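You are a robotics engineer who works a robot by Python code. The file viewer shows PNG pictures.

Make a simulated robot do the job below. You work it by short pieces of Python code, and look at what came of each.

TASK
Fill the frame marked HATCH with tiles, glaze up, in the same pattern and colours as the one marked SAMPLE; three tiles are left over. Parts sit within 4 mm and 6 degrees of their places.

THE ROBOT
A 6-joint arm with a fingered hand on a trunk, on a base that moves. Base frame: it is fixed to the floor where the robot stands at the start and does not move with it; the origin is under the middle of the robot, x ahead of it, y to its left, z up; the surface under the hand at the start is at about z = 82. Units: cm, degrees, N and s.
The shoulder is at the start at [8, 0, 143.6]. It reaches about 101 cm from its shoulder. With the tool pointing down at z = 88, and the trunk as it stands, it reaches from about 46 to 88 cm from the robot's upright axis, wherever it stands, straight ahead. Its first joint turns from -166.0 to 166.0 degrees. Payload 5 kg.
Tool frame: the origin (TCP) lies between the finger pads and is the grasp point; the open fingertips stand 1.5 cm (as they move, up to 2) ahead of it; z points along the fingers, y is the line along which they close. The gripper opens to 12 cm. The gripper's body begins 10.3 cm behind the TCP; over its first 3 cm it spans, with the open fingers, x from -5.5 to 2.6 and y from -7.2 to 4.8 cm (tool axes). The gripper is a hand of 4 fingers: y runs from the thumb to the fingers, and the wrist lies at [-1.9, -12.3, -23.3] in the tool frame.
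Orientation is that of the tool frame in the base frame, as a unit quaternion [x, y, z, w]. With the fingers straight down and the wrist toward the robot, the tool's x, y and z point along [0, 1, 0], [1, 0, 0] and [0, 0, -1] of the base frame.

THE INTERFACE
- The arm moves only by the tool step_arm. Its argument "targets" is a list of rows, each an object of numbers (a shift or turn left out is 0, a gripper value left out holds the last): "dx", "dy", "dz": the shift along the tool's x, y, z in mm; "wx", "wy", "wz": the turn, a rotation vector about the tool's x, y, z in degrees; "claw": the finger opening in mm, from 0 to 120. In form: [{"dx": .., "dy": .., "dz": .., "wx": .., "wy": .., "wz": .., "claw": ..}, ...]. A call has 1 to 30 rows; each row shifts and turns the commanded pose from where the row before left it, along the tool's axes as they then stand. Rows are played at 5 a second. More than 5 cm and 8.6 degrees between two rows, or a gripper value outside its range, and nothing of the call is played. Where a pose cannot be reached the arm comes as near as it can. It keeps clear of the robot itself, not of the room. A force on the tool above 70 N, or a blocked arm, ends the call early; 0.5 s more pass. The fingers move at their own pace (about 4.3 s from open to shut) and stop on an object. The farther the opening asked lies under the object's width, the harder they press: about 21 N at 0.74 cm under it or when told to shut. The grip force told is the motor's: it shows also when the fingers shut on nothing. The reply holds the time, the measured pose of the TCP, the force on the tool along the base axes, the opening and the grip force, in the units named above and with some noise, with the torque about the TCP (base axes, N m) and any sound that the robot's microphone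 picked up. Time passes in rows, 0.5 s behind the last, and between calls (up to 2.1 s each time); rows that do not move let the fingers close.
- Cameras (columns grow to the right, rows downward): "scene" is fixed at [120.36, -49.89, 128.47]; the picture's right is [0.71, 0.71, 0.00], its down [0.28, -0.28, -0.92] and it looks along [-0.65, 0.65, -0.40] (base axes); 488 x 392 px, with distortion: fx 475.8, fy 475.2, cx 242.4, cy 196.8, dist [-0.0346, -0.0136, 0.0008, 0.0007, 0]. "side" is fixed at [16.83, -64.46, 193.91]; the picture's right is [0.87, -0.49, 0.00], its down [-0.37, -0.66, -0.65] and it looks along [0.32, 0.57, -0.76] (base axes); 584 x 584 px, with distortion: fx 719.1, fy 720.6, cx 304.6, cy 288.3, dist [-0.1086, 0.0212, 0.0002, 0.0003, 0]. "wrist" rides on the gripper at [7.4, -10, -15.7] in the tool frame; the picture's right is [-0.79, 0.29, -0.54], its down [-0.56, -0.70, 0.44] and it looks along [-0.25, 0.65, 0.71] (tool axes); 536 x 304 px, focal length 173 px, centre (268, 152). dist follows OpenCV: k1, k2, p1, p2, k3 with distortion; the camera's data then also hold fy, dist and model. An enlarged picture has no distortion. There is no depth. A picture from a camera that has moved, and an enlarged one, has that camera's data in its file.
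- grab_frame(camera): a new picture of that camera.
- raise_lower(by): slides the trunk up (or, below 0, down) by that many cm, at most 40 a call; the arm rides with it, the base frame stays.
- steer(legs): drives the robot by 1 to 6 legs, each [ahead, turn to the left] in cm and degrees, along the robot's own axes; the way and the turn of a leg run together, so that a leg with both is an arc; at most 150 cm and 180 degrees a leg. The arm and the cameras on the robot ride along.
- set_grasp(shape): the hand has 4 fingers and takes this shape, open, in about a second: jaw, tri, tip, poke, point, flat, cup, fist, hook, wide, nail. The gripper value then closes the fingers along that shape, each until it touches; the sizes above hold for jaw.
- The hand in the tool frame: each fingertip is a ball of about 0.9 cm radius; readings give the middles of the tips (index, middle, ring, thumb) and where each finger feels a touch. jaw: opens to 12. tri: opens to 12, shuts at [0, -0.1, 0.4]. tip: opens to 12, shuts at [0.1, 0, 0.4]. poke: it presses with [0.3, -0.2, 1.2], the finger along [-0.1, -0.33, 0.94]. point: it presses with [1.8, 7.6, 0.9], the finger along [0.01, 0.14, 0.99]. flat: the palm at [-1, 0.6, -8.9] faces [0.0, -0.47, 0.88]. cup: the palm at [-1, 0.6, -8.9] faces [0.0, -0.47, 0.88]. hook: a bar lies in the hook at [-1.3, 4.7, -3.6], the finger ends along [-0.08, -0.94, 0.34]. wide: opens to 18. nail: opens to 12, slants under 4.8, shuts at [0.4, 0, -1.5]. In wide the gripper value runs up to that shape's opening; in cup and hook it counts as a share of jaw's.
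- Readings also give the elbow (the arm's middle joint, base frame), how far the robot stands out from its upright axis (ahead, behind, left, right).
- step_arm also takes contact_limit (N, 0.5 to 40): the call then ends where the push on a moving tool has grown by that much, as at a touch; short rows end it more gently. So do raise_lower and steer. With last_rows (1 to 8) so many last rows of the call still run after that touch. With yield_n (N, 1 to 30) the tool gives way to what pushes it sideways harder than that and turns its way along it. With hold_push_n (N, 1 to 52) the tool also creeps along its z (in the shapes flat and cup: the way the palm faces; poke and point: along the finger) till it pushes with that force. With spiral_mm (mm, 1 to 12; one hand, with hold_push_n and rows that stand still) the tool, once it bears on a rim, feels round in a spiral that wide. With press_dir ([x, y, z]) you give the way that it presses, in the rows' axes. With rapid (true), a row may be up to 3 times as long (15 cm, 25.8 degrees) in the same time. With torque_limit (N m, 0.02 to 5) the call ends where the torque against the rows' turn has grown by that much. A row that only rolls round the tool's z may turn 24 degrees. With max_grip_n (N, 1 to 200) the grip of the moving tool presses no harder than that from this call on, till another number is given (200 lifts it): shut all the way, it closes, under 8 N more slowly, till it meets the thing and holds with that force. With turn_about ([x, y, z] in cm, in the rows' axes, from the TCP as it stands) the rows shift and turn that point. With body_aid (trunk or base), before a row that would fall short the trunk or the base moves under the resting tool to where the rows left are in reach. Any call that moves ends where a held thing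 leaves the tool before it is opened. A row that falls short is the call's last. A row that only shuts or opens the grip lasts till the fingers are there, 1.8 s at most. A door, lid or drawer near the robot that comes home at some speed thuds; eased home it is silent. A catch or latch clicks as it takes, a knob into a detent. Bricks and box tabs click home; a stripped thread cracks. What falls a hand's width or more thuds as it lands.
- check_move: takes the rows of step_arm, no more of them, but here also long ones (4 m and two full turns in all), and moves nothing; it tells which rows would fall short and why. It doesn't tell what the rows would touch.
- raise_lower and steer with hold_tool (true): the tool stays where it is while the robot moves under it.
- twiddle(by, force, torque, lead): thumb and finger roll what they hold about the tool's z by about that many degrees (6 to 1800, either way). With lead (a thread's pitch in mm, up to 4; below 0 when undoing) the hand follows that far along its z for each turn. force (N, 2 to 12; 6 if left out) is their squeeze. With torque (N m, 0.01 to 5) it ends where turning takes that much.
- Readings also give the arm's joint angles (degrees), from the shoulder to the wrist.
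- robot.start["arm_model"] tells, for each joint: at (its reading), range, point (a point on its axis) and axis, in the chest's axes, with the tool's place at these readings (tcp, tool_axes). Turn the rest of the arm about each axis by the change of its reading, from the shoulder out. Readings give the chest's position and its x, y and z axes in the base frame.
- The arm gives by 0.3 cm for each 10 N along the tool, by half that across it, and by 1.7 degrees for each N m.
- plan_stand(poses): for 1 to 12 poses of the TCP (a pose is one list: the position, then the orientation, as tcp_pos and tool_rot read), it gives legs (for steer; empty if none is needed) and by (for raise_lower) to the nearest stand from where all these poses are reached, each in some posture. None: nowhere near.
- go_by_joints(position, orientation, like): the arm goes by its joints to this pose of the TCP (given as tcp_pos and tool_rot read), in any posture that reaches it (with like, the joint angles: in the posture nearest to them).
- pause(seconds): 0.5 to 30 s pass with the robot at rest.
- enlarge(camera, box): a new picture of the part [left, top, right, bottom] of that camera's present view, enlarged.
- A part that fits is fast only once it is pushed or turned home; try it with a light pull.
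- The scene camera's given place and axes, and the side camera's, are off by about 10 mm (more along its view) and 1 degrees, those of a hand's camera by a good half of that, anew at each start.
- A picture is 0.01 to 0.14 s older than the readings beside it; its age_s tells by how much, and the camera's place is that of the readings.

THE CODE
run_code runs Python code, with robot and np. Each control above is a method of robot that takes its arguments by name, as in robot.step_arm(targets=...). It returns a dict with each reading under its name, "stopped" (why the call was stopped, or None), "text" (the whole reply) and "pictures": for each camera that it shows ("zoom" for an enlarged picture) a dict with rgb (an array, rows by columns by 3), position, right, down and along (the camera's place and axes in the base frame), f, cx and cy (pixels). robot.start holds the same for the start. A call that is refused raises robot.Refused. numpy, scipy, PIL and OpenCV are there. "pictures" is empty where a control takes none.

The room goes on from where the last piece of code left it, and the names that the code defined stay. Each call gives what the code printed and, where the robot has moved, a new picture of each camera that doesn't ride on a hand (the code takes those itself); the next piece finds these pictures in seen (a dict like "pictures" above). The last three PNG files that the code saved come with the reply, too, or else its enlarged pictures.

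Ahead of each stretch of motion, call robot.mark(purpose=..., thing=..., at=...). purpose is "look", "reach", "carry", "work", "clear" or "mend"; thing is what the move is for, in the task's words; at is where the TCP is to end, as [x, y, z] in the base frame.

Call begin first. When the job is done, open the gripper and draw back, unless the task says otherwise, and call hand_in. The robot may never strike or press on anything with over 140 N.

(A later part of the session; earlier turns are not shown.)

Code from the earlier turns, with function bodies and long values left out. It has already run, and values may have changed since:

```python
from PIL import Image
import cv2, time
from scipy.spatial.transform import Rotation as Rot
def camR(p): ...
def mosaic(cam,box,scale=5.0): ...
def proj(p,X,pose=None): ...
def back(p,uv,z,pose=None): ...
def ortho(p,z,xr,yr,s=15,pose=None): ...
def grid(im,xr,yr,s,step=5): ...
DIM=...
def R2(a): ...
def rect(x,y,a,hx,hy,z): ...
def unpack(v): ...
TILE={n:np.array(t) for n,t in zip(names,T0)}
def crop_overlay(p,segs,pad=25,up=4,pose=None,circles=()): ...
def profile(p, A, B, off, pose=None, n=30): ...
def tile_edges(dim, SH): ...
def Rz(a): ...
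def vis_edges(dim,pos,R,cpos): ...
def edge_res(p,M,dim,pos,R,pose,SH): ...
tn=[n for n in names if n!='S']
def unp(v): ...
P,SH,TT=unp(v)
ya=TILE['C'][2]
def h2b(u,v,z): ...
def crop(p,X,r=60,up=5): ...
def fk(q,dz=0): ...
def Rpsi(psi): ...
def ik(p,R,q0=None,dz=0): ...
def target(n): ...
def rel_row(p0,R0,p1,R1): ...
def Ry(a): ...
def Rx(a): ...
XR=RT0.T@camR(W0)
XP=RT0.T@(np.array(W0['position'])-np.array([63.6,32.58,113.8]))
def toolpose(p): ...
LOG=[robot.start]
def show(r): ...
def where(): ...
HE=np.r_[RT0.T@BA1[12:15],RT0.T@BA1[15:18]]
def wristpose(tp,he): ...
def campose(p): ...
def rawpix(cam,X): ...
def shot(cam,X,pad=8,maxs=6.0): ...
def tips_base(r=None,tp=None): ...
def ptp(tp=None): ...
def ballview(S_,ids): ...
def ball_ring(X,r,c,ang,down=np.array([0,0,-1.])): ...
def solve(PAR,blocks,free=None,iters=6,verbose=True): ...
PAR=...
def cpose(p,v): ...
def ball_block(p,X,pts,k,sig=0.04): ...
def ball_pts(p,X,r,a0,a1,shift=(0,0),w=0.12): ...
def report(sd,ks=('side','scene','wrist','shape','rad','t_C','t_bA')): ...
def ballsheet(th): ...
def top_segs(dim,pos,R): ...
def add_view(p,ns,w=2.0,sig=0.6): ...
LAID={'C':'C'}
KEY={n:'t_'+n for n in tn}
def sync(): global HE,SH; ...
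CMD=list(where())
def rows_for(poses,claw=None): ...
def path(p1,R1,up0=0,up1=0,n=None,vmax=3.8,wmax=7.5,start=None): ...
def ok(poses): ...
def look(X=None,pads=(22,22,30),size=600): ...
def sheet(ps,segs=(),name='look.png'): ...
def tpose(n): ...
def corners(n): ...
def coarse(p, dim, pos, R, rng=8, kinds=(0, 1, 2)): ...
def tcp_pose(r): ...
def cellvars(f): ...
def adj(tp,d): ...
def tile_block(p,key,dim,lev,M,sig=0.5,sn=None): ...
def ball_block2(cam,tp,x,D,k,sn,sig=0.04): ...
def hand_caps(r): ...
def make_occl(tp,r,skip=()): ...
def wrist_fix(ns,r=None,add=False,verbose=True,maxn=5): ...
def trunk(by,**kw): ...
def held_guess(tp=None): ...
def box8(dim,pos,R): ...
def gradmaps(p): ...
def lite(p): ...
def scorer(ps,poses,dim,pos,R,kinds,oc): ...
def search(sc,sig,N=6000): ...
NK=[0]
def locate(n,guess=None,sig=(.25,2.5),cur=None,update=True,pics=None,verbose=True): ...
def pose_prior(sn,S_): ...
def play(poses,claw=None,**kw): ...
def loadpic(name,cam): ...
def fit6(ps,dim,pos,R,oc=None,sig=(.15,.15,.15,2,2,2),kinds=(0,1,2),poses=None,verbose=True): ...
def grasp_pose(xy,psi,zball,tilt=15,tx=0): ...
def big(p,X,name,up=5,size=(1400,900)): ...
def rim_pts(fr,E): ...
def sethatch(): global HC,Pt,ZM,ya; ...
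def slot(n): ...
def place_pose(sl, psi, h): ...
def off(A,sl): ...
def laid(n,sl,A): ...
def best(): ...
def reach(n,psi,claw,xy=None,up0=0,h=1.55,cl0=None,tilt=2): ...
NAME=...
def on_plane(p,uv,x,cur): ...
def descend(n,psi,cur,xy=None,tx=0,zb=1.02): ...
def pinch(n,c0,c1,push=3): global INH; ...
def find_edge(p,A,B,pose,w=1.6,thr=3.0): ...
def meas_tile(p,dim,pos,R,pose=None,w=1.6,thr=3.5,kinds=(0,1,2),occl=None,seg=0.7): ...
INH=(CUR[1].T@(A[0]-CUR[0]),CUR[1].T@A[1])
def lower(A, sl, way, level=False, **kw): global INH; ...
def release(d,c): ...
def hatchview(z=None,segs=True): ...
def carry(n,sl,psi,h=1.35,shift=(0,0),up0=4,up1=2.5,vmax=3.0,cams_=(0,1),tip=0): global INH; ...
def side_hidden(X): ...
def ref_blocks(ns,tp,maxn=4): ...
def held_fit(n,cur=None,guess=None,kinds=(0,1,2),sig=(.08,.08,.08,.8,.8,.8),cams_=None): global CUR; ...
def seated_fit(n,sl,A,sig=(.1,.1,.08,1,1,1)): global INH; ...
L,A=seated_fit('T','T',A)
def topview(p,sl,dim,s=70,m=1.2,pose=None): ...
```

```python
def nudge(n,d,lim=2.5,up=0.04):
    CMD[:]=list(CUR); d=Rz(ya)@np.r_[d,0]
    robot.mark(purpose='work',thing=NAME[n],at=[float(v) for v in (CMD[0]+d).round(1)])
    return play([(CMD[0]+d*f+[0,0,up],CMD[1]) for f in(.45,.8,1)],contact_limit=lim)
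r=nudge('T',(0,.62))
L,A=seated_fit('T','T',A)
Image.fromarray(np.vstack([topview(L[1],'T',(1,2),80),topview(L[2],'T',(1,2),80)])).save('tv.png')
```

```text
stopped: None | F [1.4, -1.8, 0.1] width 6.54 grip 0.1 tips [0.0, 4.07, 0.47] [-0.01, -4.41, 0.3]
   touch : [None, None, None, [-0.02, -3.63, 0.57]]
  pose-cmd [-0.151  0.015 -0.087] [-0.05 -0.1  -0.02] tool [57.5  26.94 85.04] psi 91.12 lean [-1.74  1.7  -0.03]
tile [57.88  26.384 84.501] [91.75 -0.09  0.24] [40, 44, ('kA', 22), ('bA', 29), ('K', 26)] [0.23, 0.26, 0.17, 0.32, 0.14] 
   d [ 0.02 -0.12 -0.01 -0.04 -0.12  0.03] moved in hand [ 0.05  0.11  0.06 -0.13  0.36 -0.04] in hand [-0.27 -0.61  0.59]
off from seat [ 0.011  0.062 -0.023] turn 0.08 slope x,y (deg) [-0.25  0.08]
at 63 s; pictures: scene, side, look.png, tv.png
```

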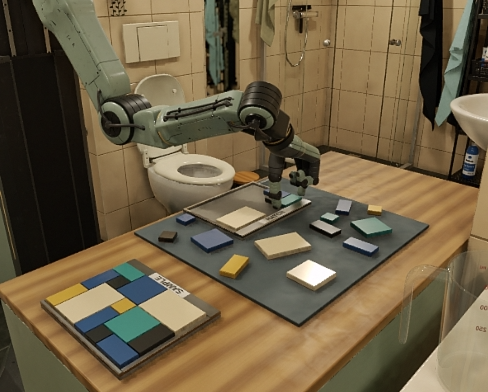

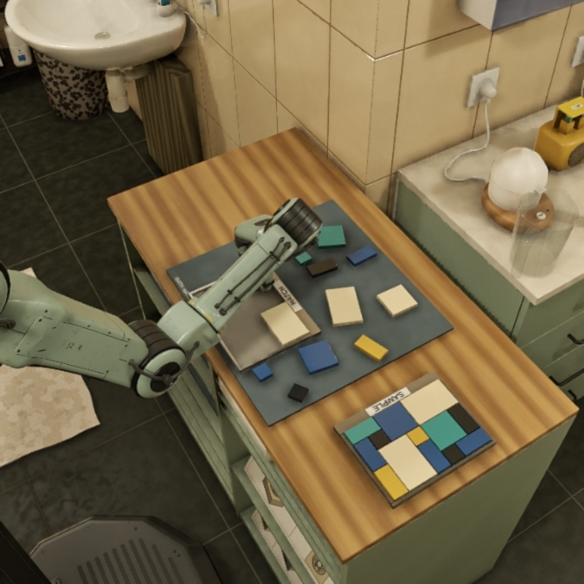

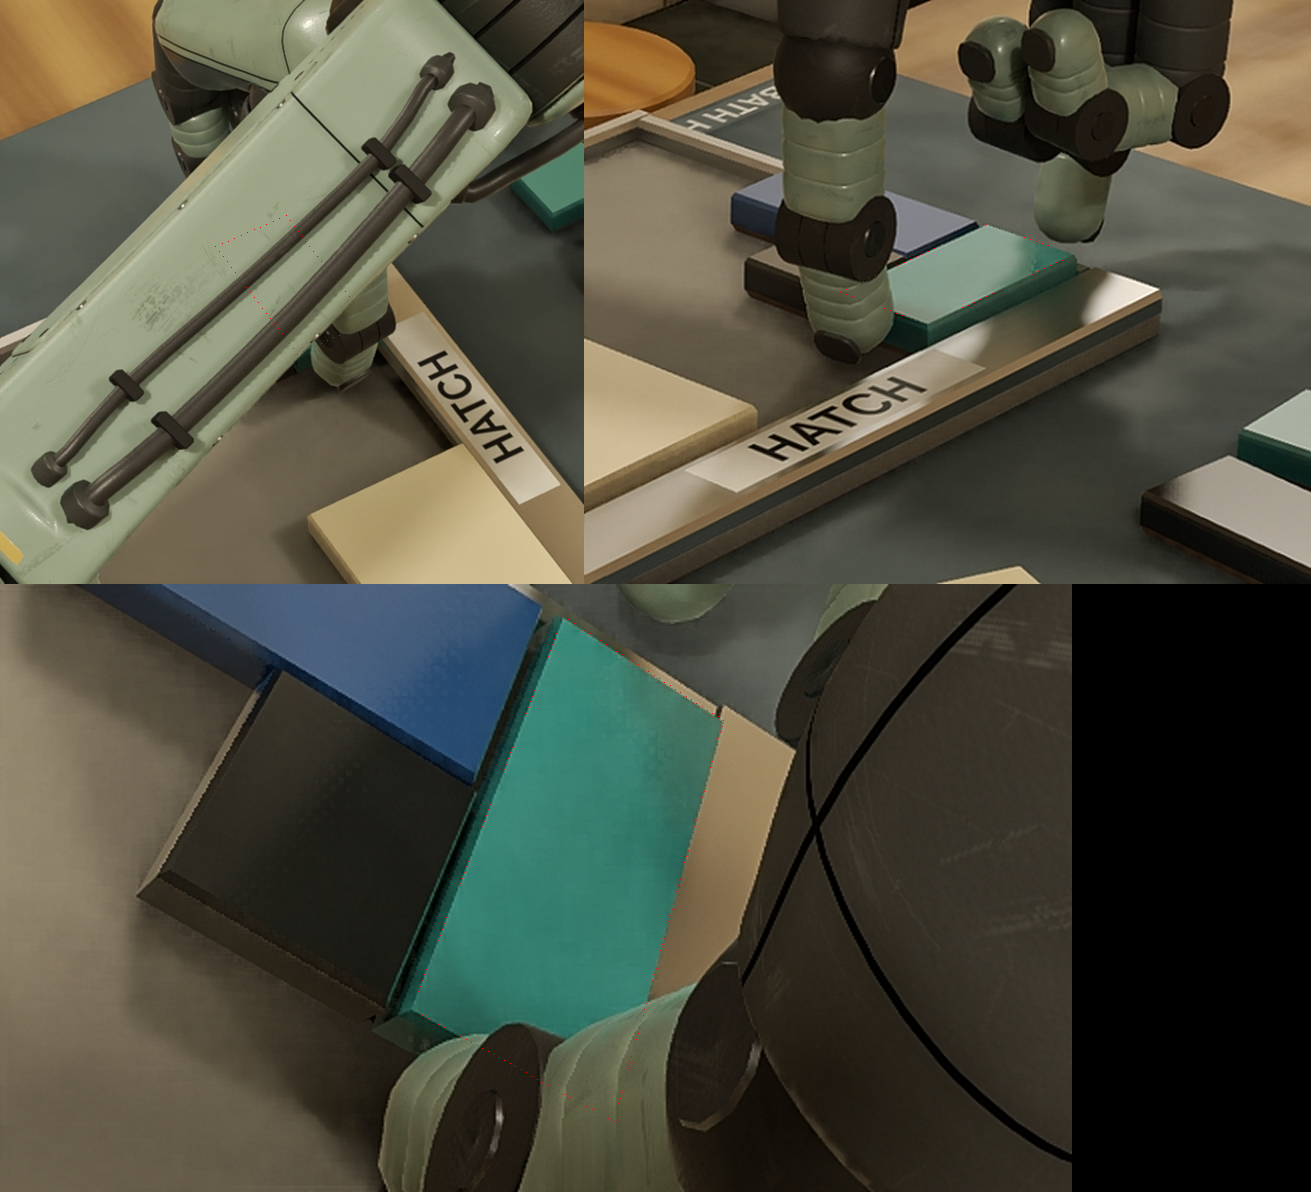

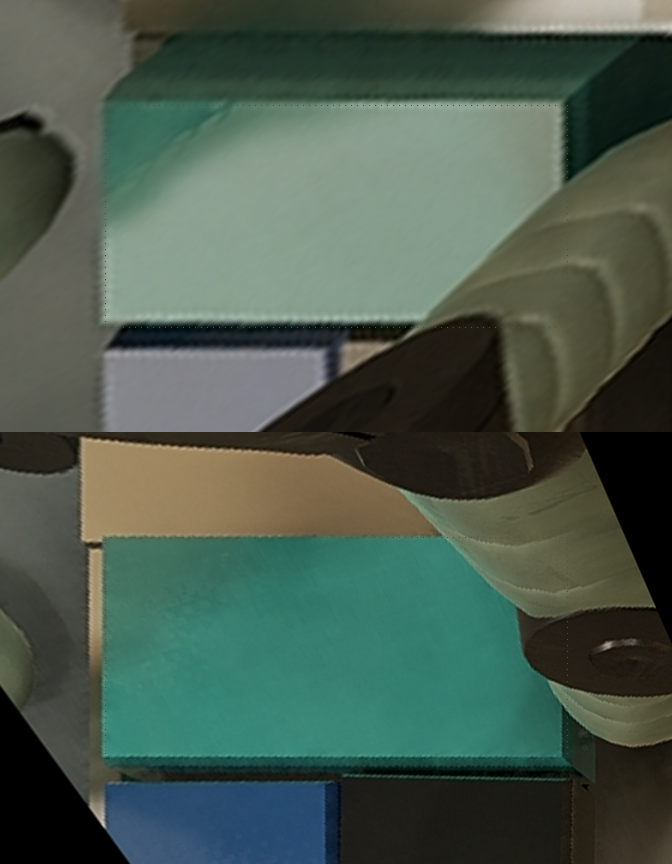

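```python
def setlaid(n,sl,A):
    LAID[n]=sl; NK[0]+=1; key='t_%s_%d'%(n,NK[0]); PAR[key]=np.r_[A[0][:2],Rot.from_matrix(A[1]).as_euler('ZYX',degrees=True)[0]]; KEY[n]=key; TILE[n]=PAR[key]
setlaid('T','T',A)
robot.mark(purpose='clear',thing=NAME['T'],at=[float(v) for v in (CMD[0]+[0,-.3,4.3]).round(1)])
r=play([(CMD[0]+[0,-.3,.1],CMD[1]),(CMD[0]+[0,-.4,.8],CMD[1])]); r=trunk(3.5)
g=reach('B',TILE['B'][2],68)
for n in('T','kA','bA'): locate(n,sig=(.05,.6)); off(tpose(n),LAID[n])
cur=wrist_fix(tn,add=True)
r=descend('B',TILE['B'][2],cur,tx=-0.6,zb=1.0)
L,A=pinch('B',68,43); sheet(L,top_segs(DIM['B'],*A))
```

```text
stopped: None | F [-0.1, -0.3, 0.1] width 6.36 grip 0.1 tips [0.0, 4.07, 0.47] [0.02, -4.15, 0.3]
  pose-cmd [-0.151  0.025 -0.087] [-0.05 -0.1  -0.02] tool [57.5  26.55 85.84] psi 91.12 lean [-1.74  1.7  -0.03]
stopped None F [-0.8, 0.2, -0.5] width 6.39 grip 0.0 None [0.0, 4.07, 0.47] [0.0, -4.26, 0.3] pose-cmd [ 0.07  0.05 -0.02]
stopped: None | F [-0.4, 0.1, -0.9] width 6.79 grip 0.0 tips [-0.01, 4.26, 0.5] [0.04, -4.45, 0.26]
  pose-cmd [-0.078  0.029  0.127] [-0.24 -0.35  0.08] tool [58.56  3.17 85.99] psi -7.22 lean [-0.37  1.81 -0.01]
T at [57.89  26.354 91.711] +- [0.005 0.008 0.176] moved [ 0.01 -0.03 -0.04] [12, 35] [0.51, 0.28]
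off from seat [0.02  0.032 0.   ] turn 0.04 slope x,y (deg) [-0. -0.]
kA at [54.928 24.788  0.982] +- [0.008 0.011 0.513] moved [ 0.03 -0.02  0.44] [2, 24] [0.09, 0.12]
off from seat [0.025 0.054 0.   ] turn -0.69 slope x,y (deg) [-0. -0.]
bA at [53.262 27.679  1.657] +- [0.005 0.008 0.235] moved [ 0.01  0.01 -0.09] [12, 31] [0.12, 0.27]
off from seat [-0.045 -0.004  0.   ] turn -0.01 slope x,y (deg) [-0. -0.]
kB [4. 5.] 2.8 25; C [3.  3.5] 2.7 61; D [2.  2.5] 2.7 79; xc [2.5 2.5] 3.4 40; K [3.  4.5] 2.8 39; n 256 mad 0.38 step 0.0001
d [ 0.048  0.108  0.017  0.014  0.064 -0.021] +- [0.003 0.003 0.004 0.018 0.014 0.01 ] tcp read [58.56, 3.17, 85.99] true-cmd [0.035 0.062 0.173]
tool [58.673  3.203 86.036] psi -7.31 lean [-0.35  1.81 -0.01]
stopped: None | F [0.6, -0.3, 0.9] width 6.79 grip 0.0 tips [-0.01, 4.26, 0.5] [0.04, -4.45, 0.26]
  pose-cmd [-0.223 -0.022  0.076] [-0.16  0.25  0.08] tool [58.41  3.12 84.39] psi -7.22 lean [-0.37  1.81 -0.01]
stopped: None | F [-0.6, 0.1, 4.3] width 5.15 grip 21.5 tips [-0.12, 3.49, 0.37] [0.07, -3.6, 0.23]
   mean force : [-0.34, 0.14, 3.04]
   touch : [[-0.05, 2.99, 0.66], None, None, [0.04, -2.97, 0.61]]
  pose-cmd [-0.203 -0.042 -0.134] [-0.15  0.41  0.08] tool [58.43  3.1  84.18] psi -7.22 lean [-0.21  1.8  -0.  ]
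tile [58.557  3.156 83.906] [-7.3  -0.18 -0.16] [49, 57, 46, ('kB', 22), ('C', 59), ('D', 58), ('xc', 32)] [0.15, 0.37, 0.65, 0.42, 0.24, 0.05, 0.11] 
   d [ 0.03  0.12 -0.07  0.01  0.07  0.03] moved in hand [-0.12 -0.07  0.04 -0.25 -0.16  0.02] in hand [-0.03 -0.    0.41]
in hand [0.08 0.06 0.38] shift [-0.   -0.01 -0.01]
at 72 s; pictures: scene, side, look.png
```

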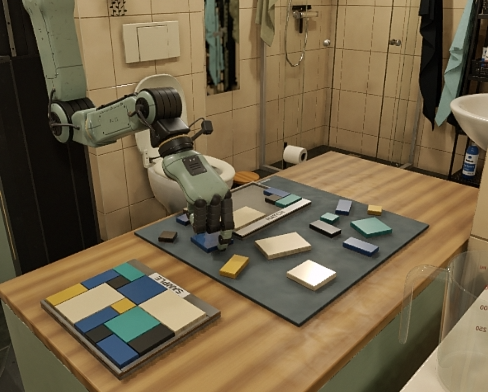

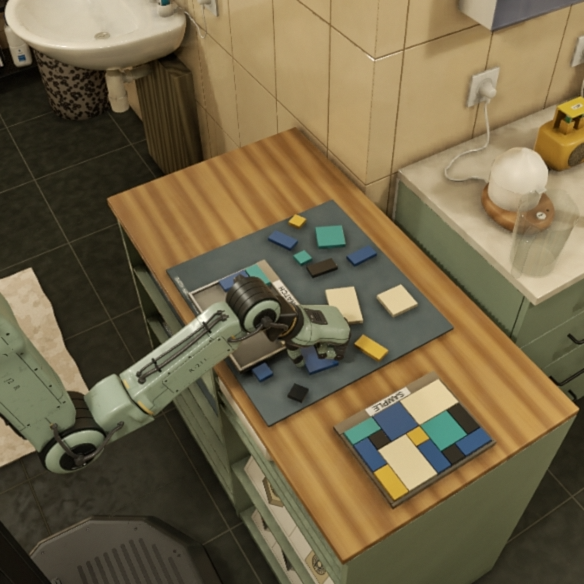

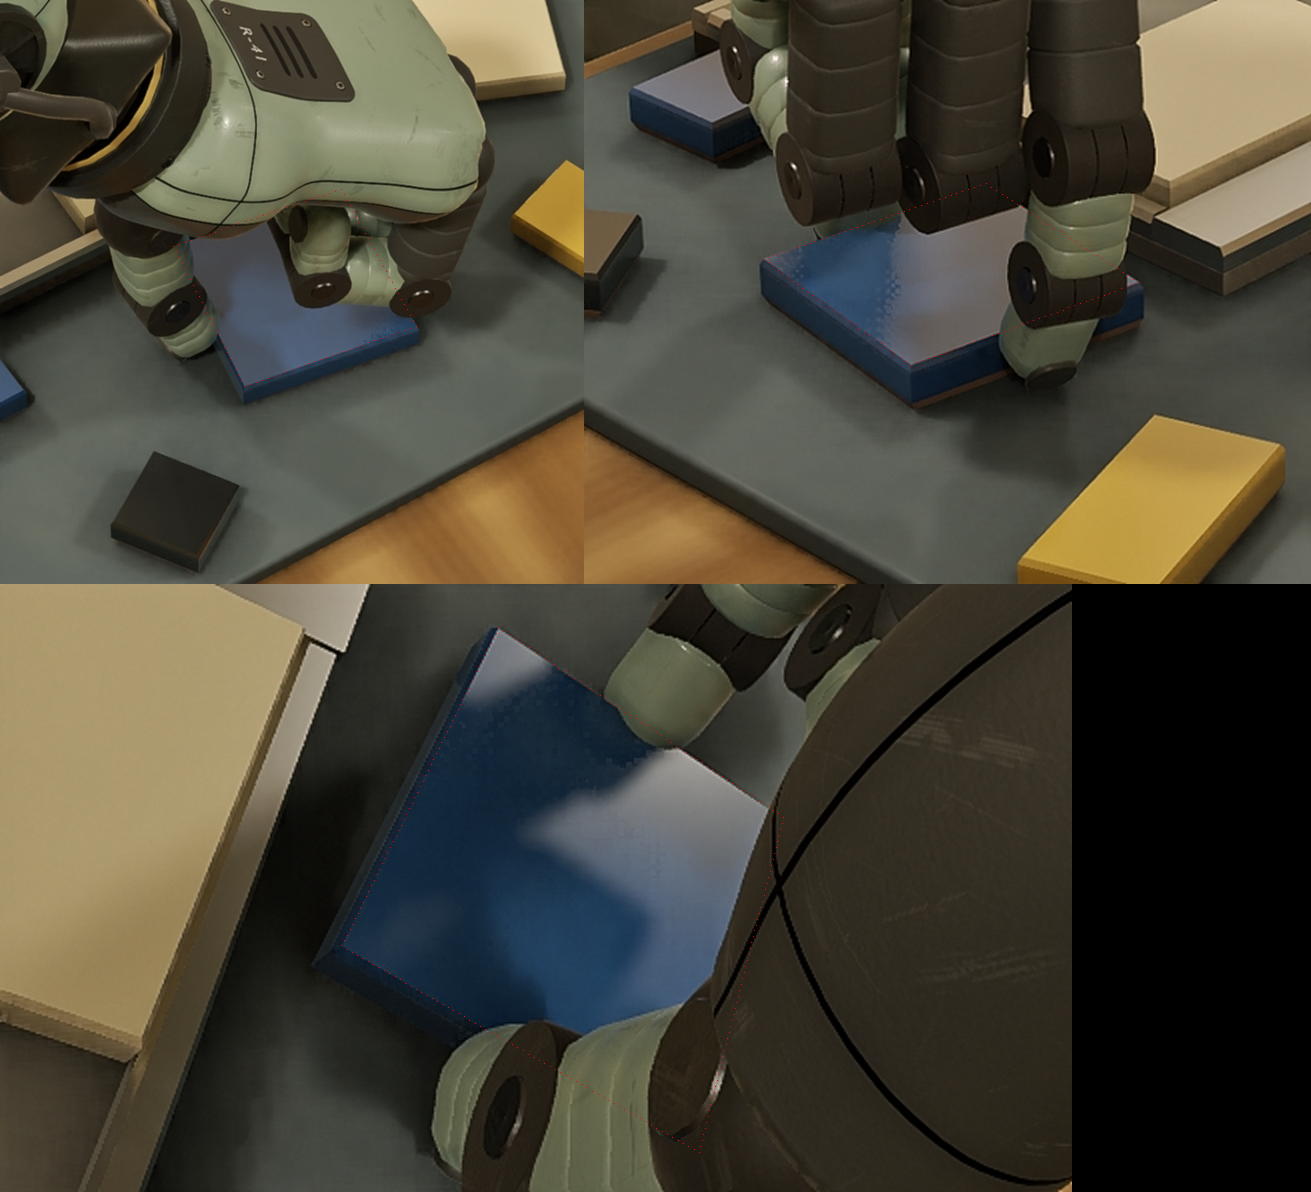

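```python
L,A=carry('B','B',0,h=1.55,shift=(-.05,.03),tip=-3.5,up0=4.5)
```

```text
12 rows; z [84.5, 84.7, 85.2, 85.7, 87.0, 88.0, 88.4, 88.5, 88.3, 87.7, 87.0, 86.5]
stopped: None | F [-0.4, -0.8, -0.3] width 5.09 grip 21.1 tips [-0.12, 3.49, 0.37] [0.07, -3.6, 0.23]
   touch : [[-0.07, 2.89, 0.57], None, None, [0.02, -3.0, 0.65]]
  pose-cmd [-0.203 -0.098 -0.179] [ 0.09 -0.16 -0.51] tool [56.27 20.2  86.31] psi 1.15 lean [-3.75  2.07 -0.07]
tile [56.445 20.221 85.885] [ 0.85 -4.25 -0.23] [53, 55, 62, ('kA', 21), ('T', 34), ('bA', 36), ('xt', 15)] [0.26, 0.9, 0.33, 0.49, 0.21, 0.71, 0.05] 
   d [ 0.06  0.08 -0.11 -0.04 -0.01  0.05] moved in hand [ 0.02 -0.05 -0.02 -0.56 -0.25  0.24] in hand [-0.   -0.06  0.39]
off from seat [-0.103 -0.035  1.361] turn -0.82 slope x,y (deg) [ 4.25 -0.17]
at 75 s; pictures: scene, side, look.png
```

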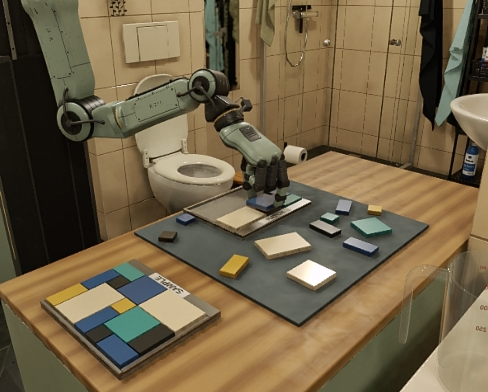

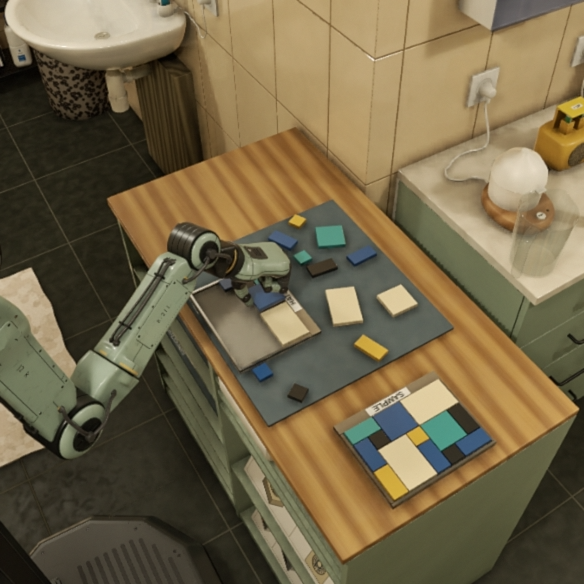

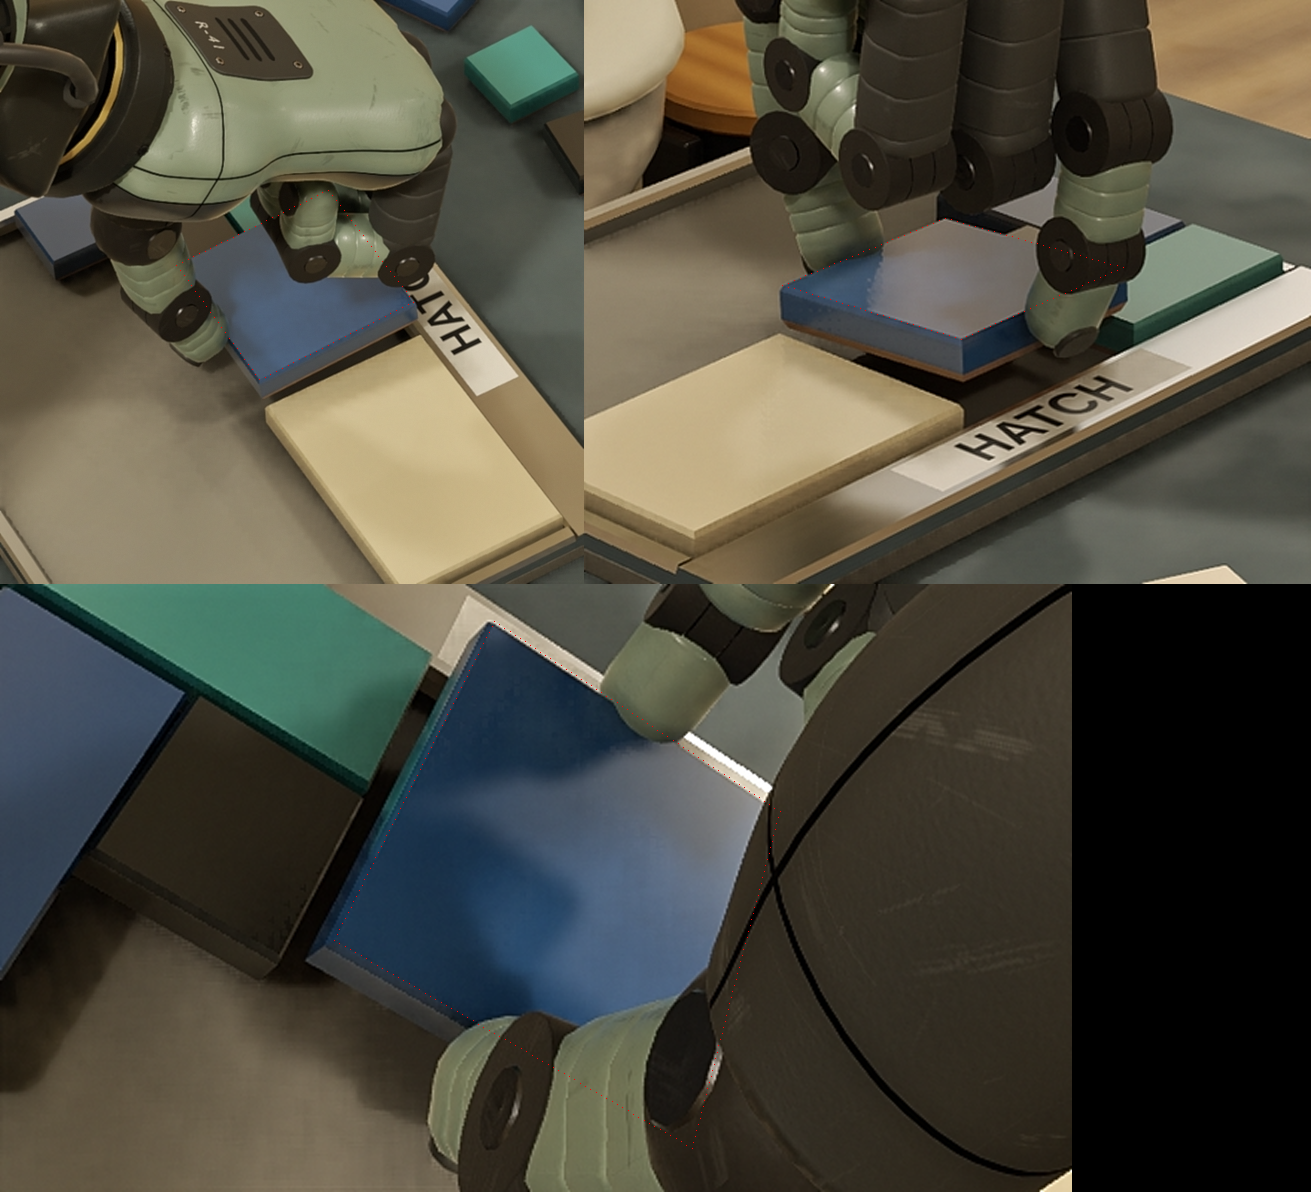

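```python
def held_fit(n,cur=None,guess=None,kinds=(0,1,2),sig=(.1,.1,.1,.8,.8,.8),cams_=None):
    global CUR
    dim=DIM[n]; g=held_guess(best()); X=box8(dim,*g)
    ps=[shot(c,X,pad=5) for c in('side','scene','wrist')]; pw=ps[2]; tp=toolpose(pw)
    fx=[ps[1]] if side_hidden(g[0]) else ps[:2]
    refs,oc=ref_blocks([m for m in tn if m!=n],tp,5)
    s2=[scorer([p],[campose(p)],DIM[m],*tpose(m),(0,1),oc) for m,p in refs]
    Q={'v':np.zeros(6),'d':search(lambda V:sum(s(-V) for s in s2),[.13,.13,.1,0,0,0],3000) if refs else np.zeros(6)}
    pp=pose_prior('d',dict(tp=tp,r=LOG[-1]))
    def wp(d): return wristpose(adj(tp,d),HE)
    def rblocks(w):
        bl=[];cnt=[]
        for m,p in refs:
            M=meas_tile(p,DIM[m],*tpose(m),pose=wp(Q['d']),w=w,kinds=(0,1),occl=oc)
            if len(M): cnt.append((m,len(M))); bl.append((['d'],(lambda d,p=p,M=M,m=m:edge_res(p,M,DIM[m],*tpose(m),wp(d),SH)/1.2),True))
        return bl,cnt
    for w in(2.2,1.6): solve(Q,rblocks(w)[0]+[pp],iters=3,verbose=False)
    g=held_guess(adj(tp,Q['d'])) if guess is None else guess
    sc=scorer(fx+[pw],[campose(p) for p in fx]+[wp(Q['d'])],dim,*g,kinds,None)
    Q['v']=search(sc,sig,12000)
    for it in range(3):
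        bl=[];cnt=[]
        for p in fx:
            M=meas_tile(p,dim,*adj(g,Q['v']),w=1.2,kinds=kinds,seg=.5); cnt.append(len(M))
            if len(M): bl.append((['v'],(lambda v,p=p,M=M:edge_res(p,M,dim,*adj(g,v),campose(p),SH)/.5),True))
        M=meas_tile(pw,dim,*adj(g,Q['v']),pose=wp(Q['d']),w=1.6,kinds=kinds,seg=.5,thr=2.5); cnt.append(len(M))
        if len(M): bl.append((['v','d'],(lambda v,d,M=M:edge_res(pw,M,dim,*adj(g,v),wp(d),SH)/.7),True))
        b,c=rblocks(1.6); bl+=b; cnt+=c
        sd=solve(Q,bl+[(['v'],lambda v:v/np.array(sig)/2,False),pp],iters=3,verbose=False)
    A=adj(g,Q['v']); CUR=adj(tp,Q['d'])
    print('tile',A[0].round(3),Rot.from_matrix(A[1]).as_euler('ZYX',degrees=True).round(2),cnt,[round(float(np.median(abs(b[1](*[Q[k] for k in b[0]])))),2) for b in bl],'\n   d',Q['d'].round(2),'from guess',Q['v'].round(2),'in hand',(CUR[1].T@(A[0]-CUR[0])).round(2))
    c,Rc=CUR[0]+CUR[1]@XP,CUR[1]@XR; pw=dict(pw,position=c,right=Rc[:,0],down=Rc[:,1],along=Rc[:,2]); pw.pop('tp',None)
    return ps[:2]+[pw],A
t=time.time(); L,A=held_fit('B'); off(A,'B'); sheet(L,top_segs(DIM['B'],*A)); print(time.time()-t)
off(fit6(L[:2],DIM['B'],*A),'B')
```

```text
tile [56.445 20.22  85.886] [ 0.84 -4.24 -0.24] [56, 63, 55, ('kA', 19), ('T', 31), ('bA', 36), ('xt', 15), ('K', 20)] [0.98, 0.26, 0.32, 0.62, 0.24, 0.75, 0.04, 0.15] 
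   d [ 0.06  0.08 -0.11 -0.04 -0.01  0.08] from guess [-0.06  0.03  0.02 -0.25 -0.54 -0.31] in hand [-0.   -0.06  0.39]
off from seat [-0.102 -0.036  1.361] turn -0.83 slope x,y (deg) [ 4.24 -0.18]
14.809506177902222
tile [56.451 20.225 85.885] yaw,pitch,roll [ 0.7  -4.31 -0.15] +- [0.01 0.01 0.   0.1  0.09 0.12] [34, 42] [0.64, 0.26]
off from seat [-0.096 -0.03   1.361] turn -0.97 slope x,y (deg) [ 4.3 -0.1]
at 75 s; pictures: look.png
```

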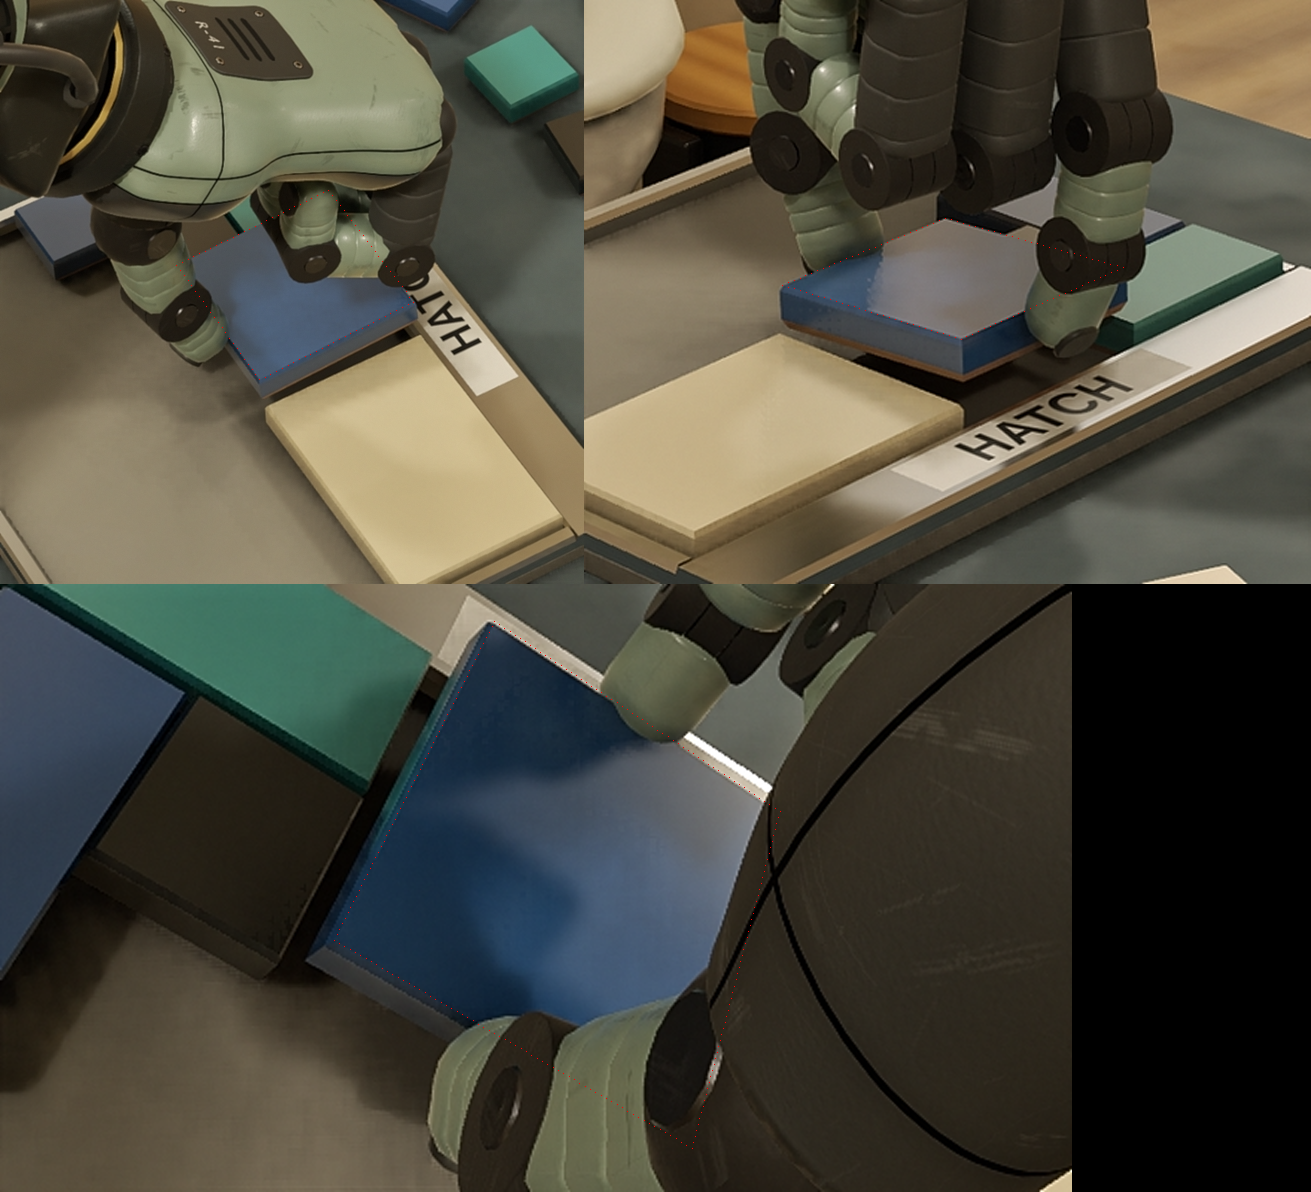

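```python
def all_segs(p,dim,A):
    E=tile_edges(dim,SH); return [(A[0]+A[1]@E[i][2],A[0]+A[1]@E[i][3]) for i in vis_edges(dim,*A,campose(p)[0])]
for p,nm in zip(L,['p1','p2','p3']):
    im=crop_overlay(p,all_segs(p,DIM['B'],A),pad=8,up=4); m=(im==[255,0,0]).all(-1); im[cv2.dilate(m.astype(np.uint8),np.ones((2,2)))>0]=(255,0,0); Image.fromarray(im).save(nm+'.png')
```

```text
at 75 s; pictures: p1.png, p2.png, p3.png
```

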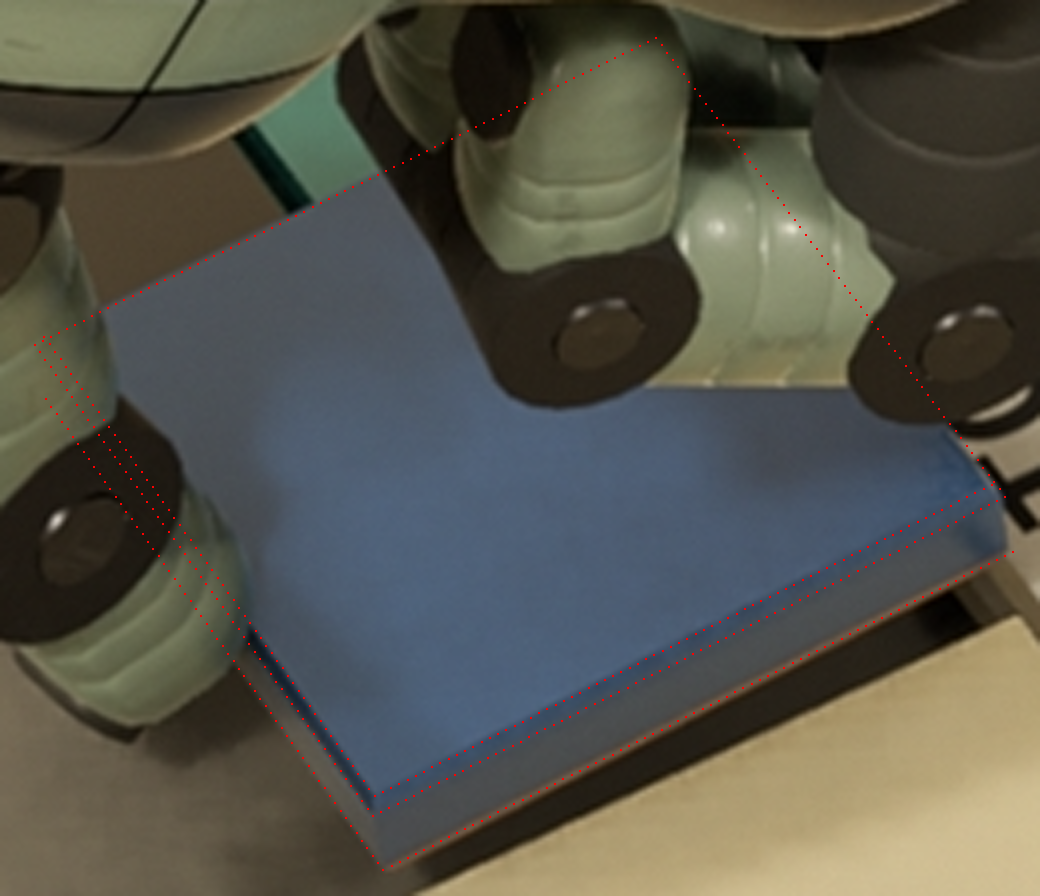

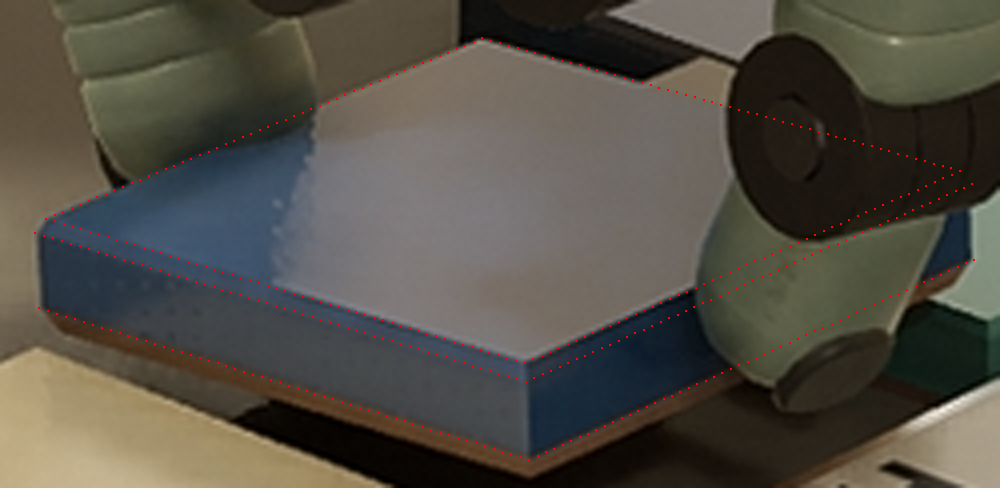

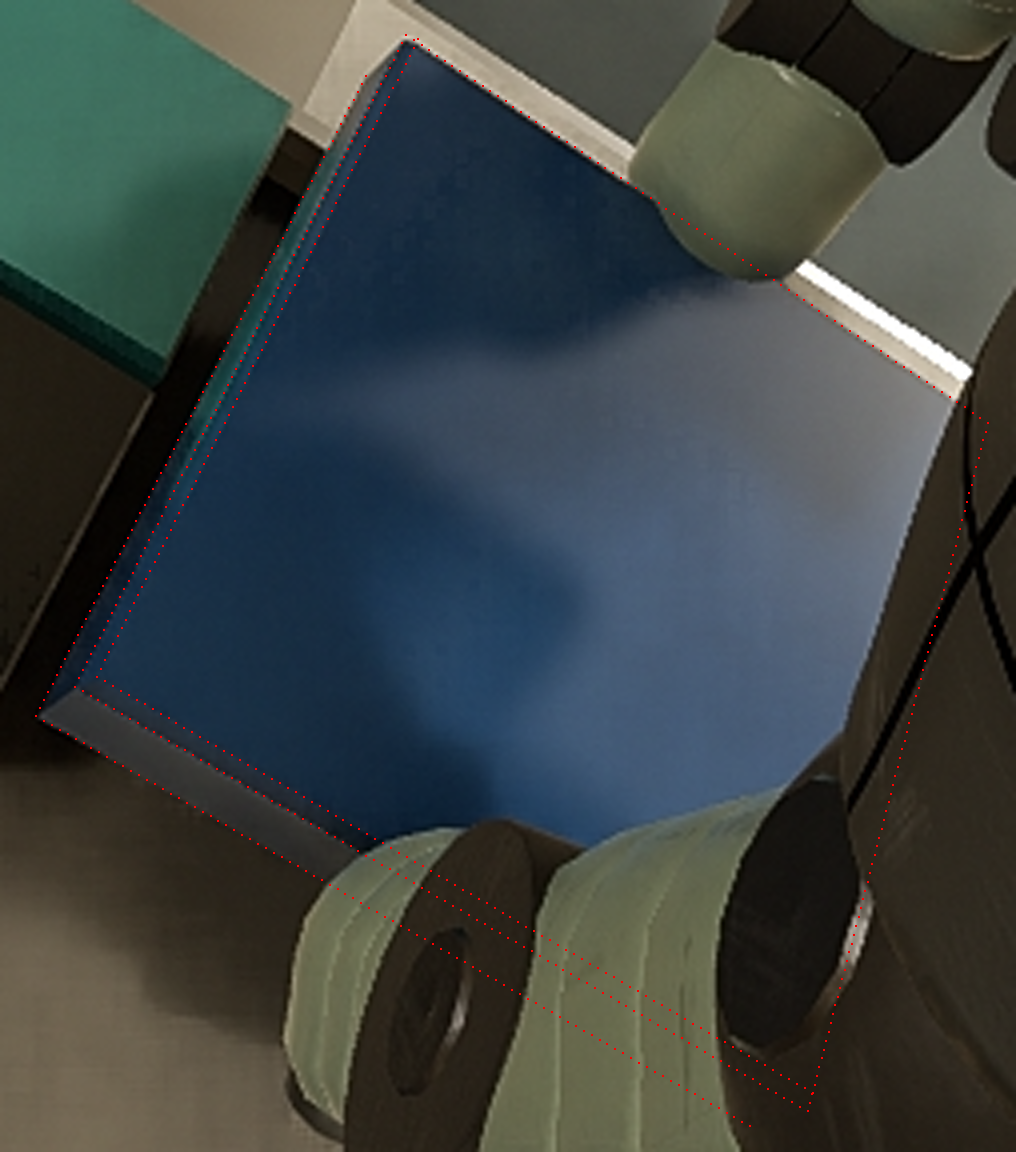

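```python
r=lower(A,'B',[(-.06,.04,1.25),(-.06,.04,.85),(-.06,.04,.5),(-.06,.04,.3)],contact_limit=4)
L,A=held_fit('B',kinds=(0,1)); off(A,'B'); sheet(L,top_segs(DIM['B'],*A))
```

```text
off from seat [-0.102 -0.036  1.361] turn -0.83 slope x,y (deg) [ 4.24 -0.18]
stopped: None | F [0.2, 0.1, 0.3] width 5.09 grip 20.9 tips [-0.12, 3.49, 0.37] [0.07, -3.6, 0.23]
   touch : [[-0.07, 2.96, 0.66], None, None, [-0.04, -3.0, 0.55]]
  pose-cmd [-0.181  0.065  0.033] [-0.01 -0.06  0.04] tool [56.34 20.35 85.25] psi 2.12 lean [-3.85  1.96 -0.07]
tile [56.563 20.375 84.82 ] [ 1.92 -4.34 -0.29] [39, 47, 25, ('kA', 19), ('T', 30), ('bA', 36), ('xt', 15), ('K', 19)] [0.42, 0.24, 0.31, 0.83, 0.48, 0.57, 0.13, 0.15] 
   d [ 0.12 -0.21  0.07 -0.09  0.05  0.13] from guess [-0.04  0.04  0.04 -0.07 -0.    0.11] in hand [ 0.04 -0.06  0.41]
off from seat [0.02  0.116 0.296] turn 0.25 slope x,y (deg) [ 4.35 -0.15]
at 76 s; pictures: scene, side, look.png
```

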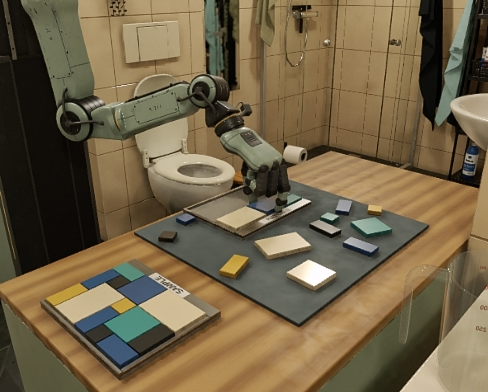

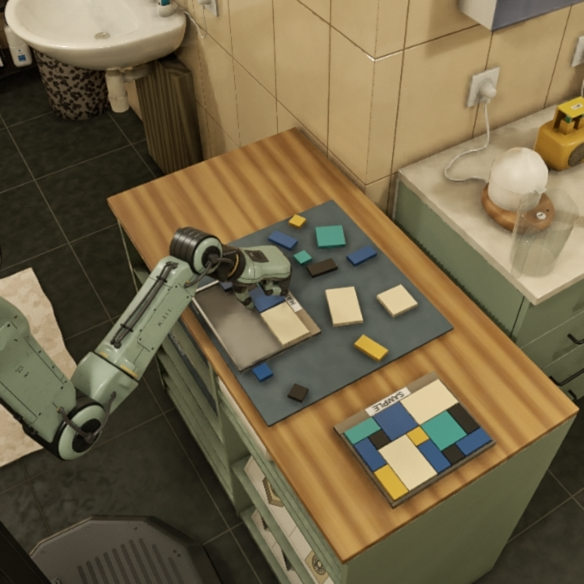

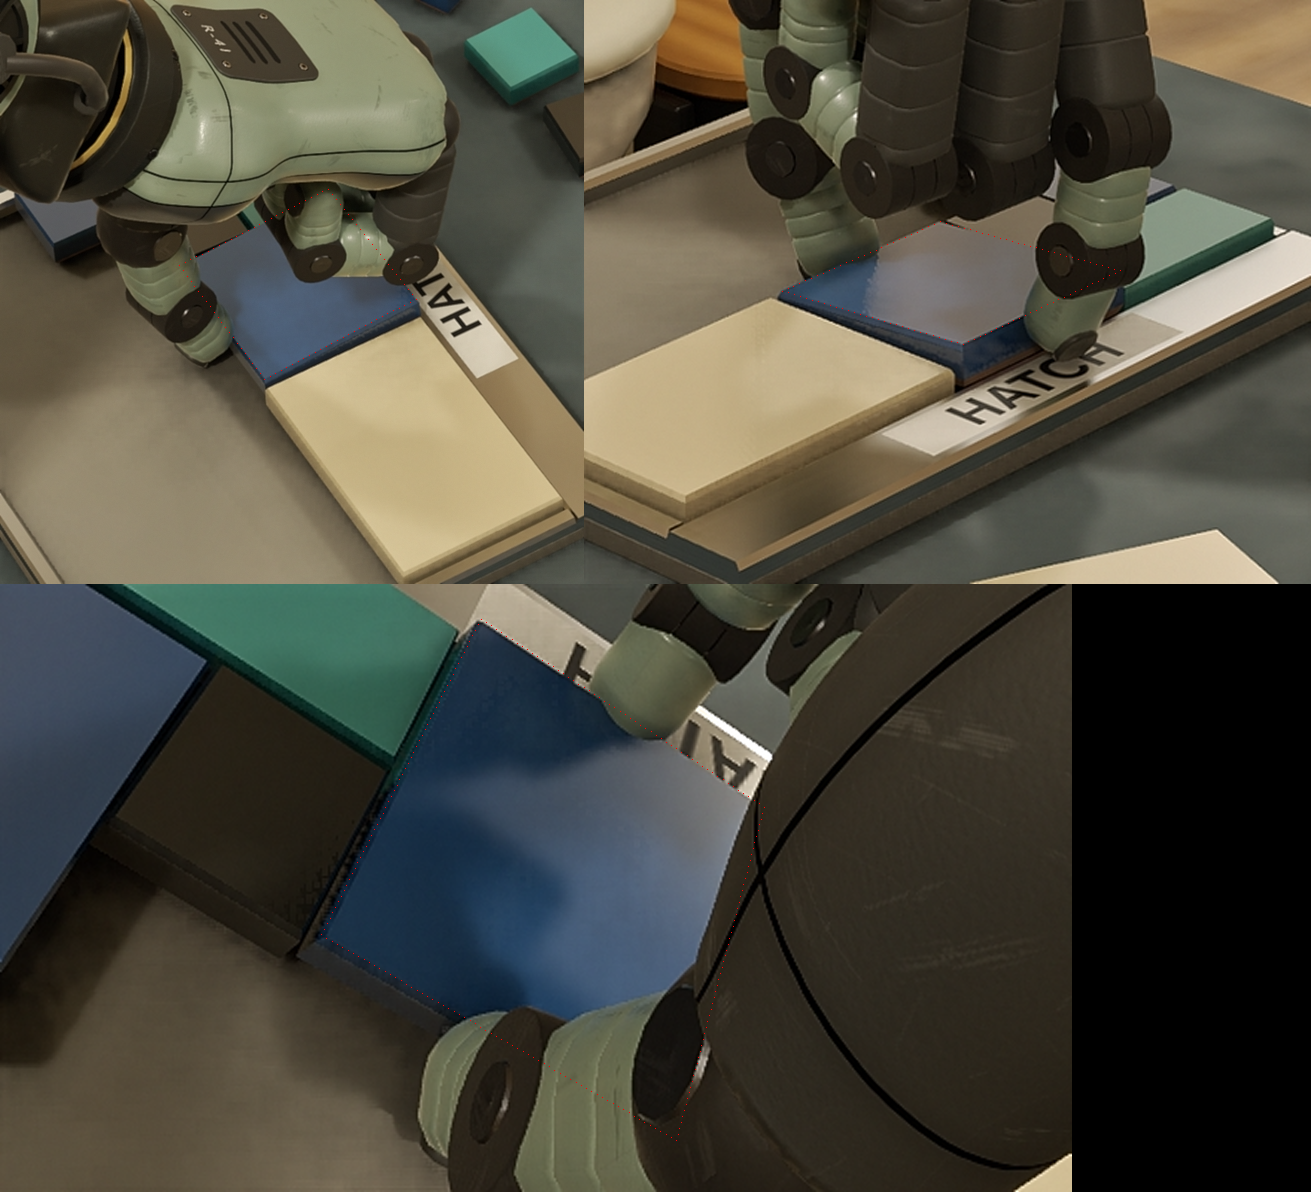

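```python
def seated_fit(n,sl,A,sig=(.12,.12,.03,.4,.4,.8)):
    global INH
    w=best(); e=Rot.from_matrix(A[1]).as_euler('ZYX',degrees=True)[0]; a=ya+90*np.round((e-ya)/90)
    INH=(w[1].T@(slot(sl)-w[0]),w[1].T@Rz(a)); L,A=held_fit(n,guess=(slot(sl),Rz(a)),kinds=(0,1),sig=sig); off(A,sl)
    d=DIM[n] if round((a-ya)/90)%2==0 else DIM[n][::-1]
    ims=[topview(p,sl,d,60) for p in L]; Image.fromarray(np.hstack(ims)).save('tv.png'); sheet(L); return L,A
r=release((-.03,-.05,-.02),64)
L,A=seated_fit('B','B',A)
```

```text
stopped: None | F [-0.5, 0.7, 0.5] width 6.36 grip 0.1 tips [-0.09, 4.08, 0.36] [-0.02, -4.11, 0.29]
   mean force : [-0.15, 0.04, 0.3]
  pose-cmd [ 0.008 -0.014  0.003] [0.07 0.02 0.05] tool [56.5  20.22 85.2 ] psi 2.12 lean [-3.77  2.04 -0.07]
tile [56.593 20.212 84.526] [ 1.81 -0.01  0.23] [55, 34, 47, ('kA', 19), ('T', 25), ('bA', 36), ('xt', 15), ('K', 19)] [0.31, 0.32, 0.43, 0.75, 0.4, 0.6, 0.07, 0.18] 
   d [ 0.14 -0.02  0.01  0.    0.02  0.06] from guess [ 0.05 -0.05  0.    0.23 -0.    0.14] in hand [-0.05 -0.05  0.68]
off from seat [ 0.045 -0.048  0.002] turn 0.14 slope x,y (deg) [-0.    0.23]
at 78 s; pictures: scene, side, tv.png, look.png
```

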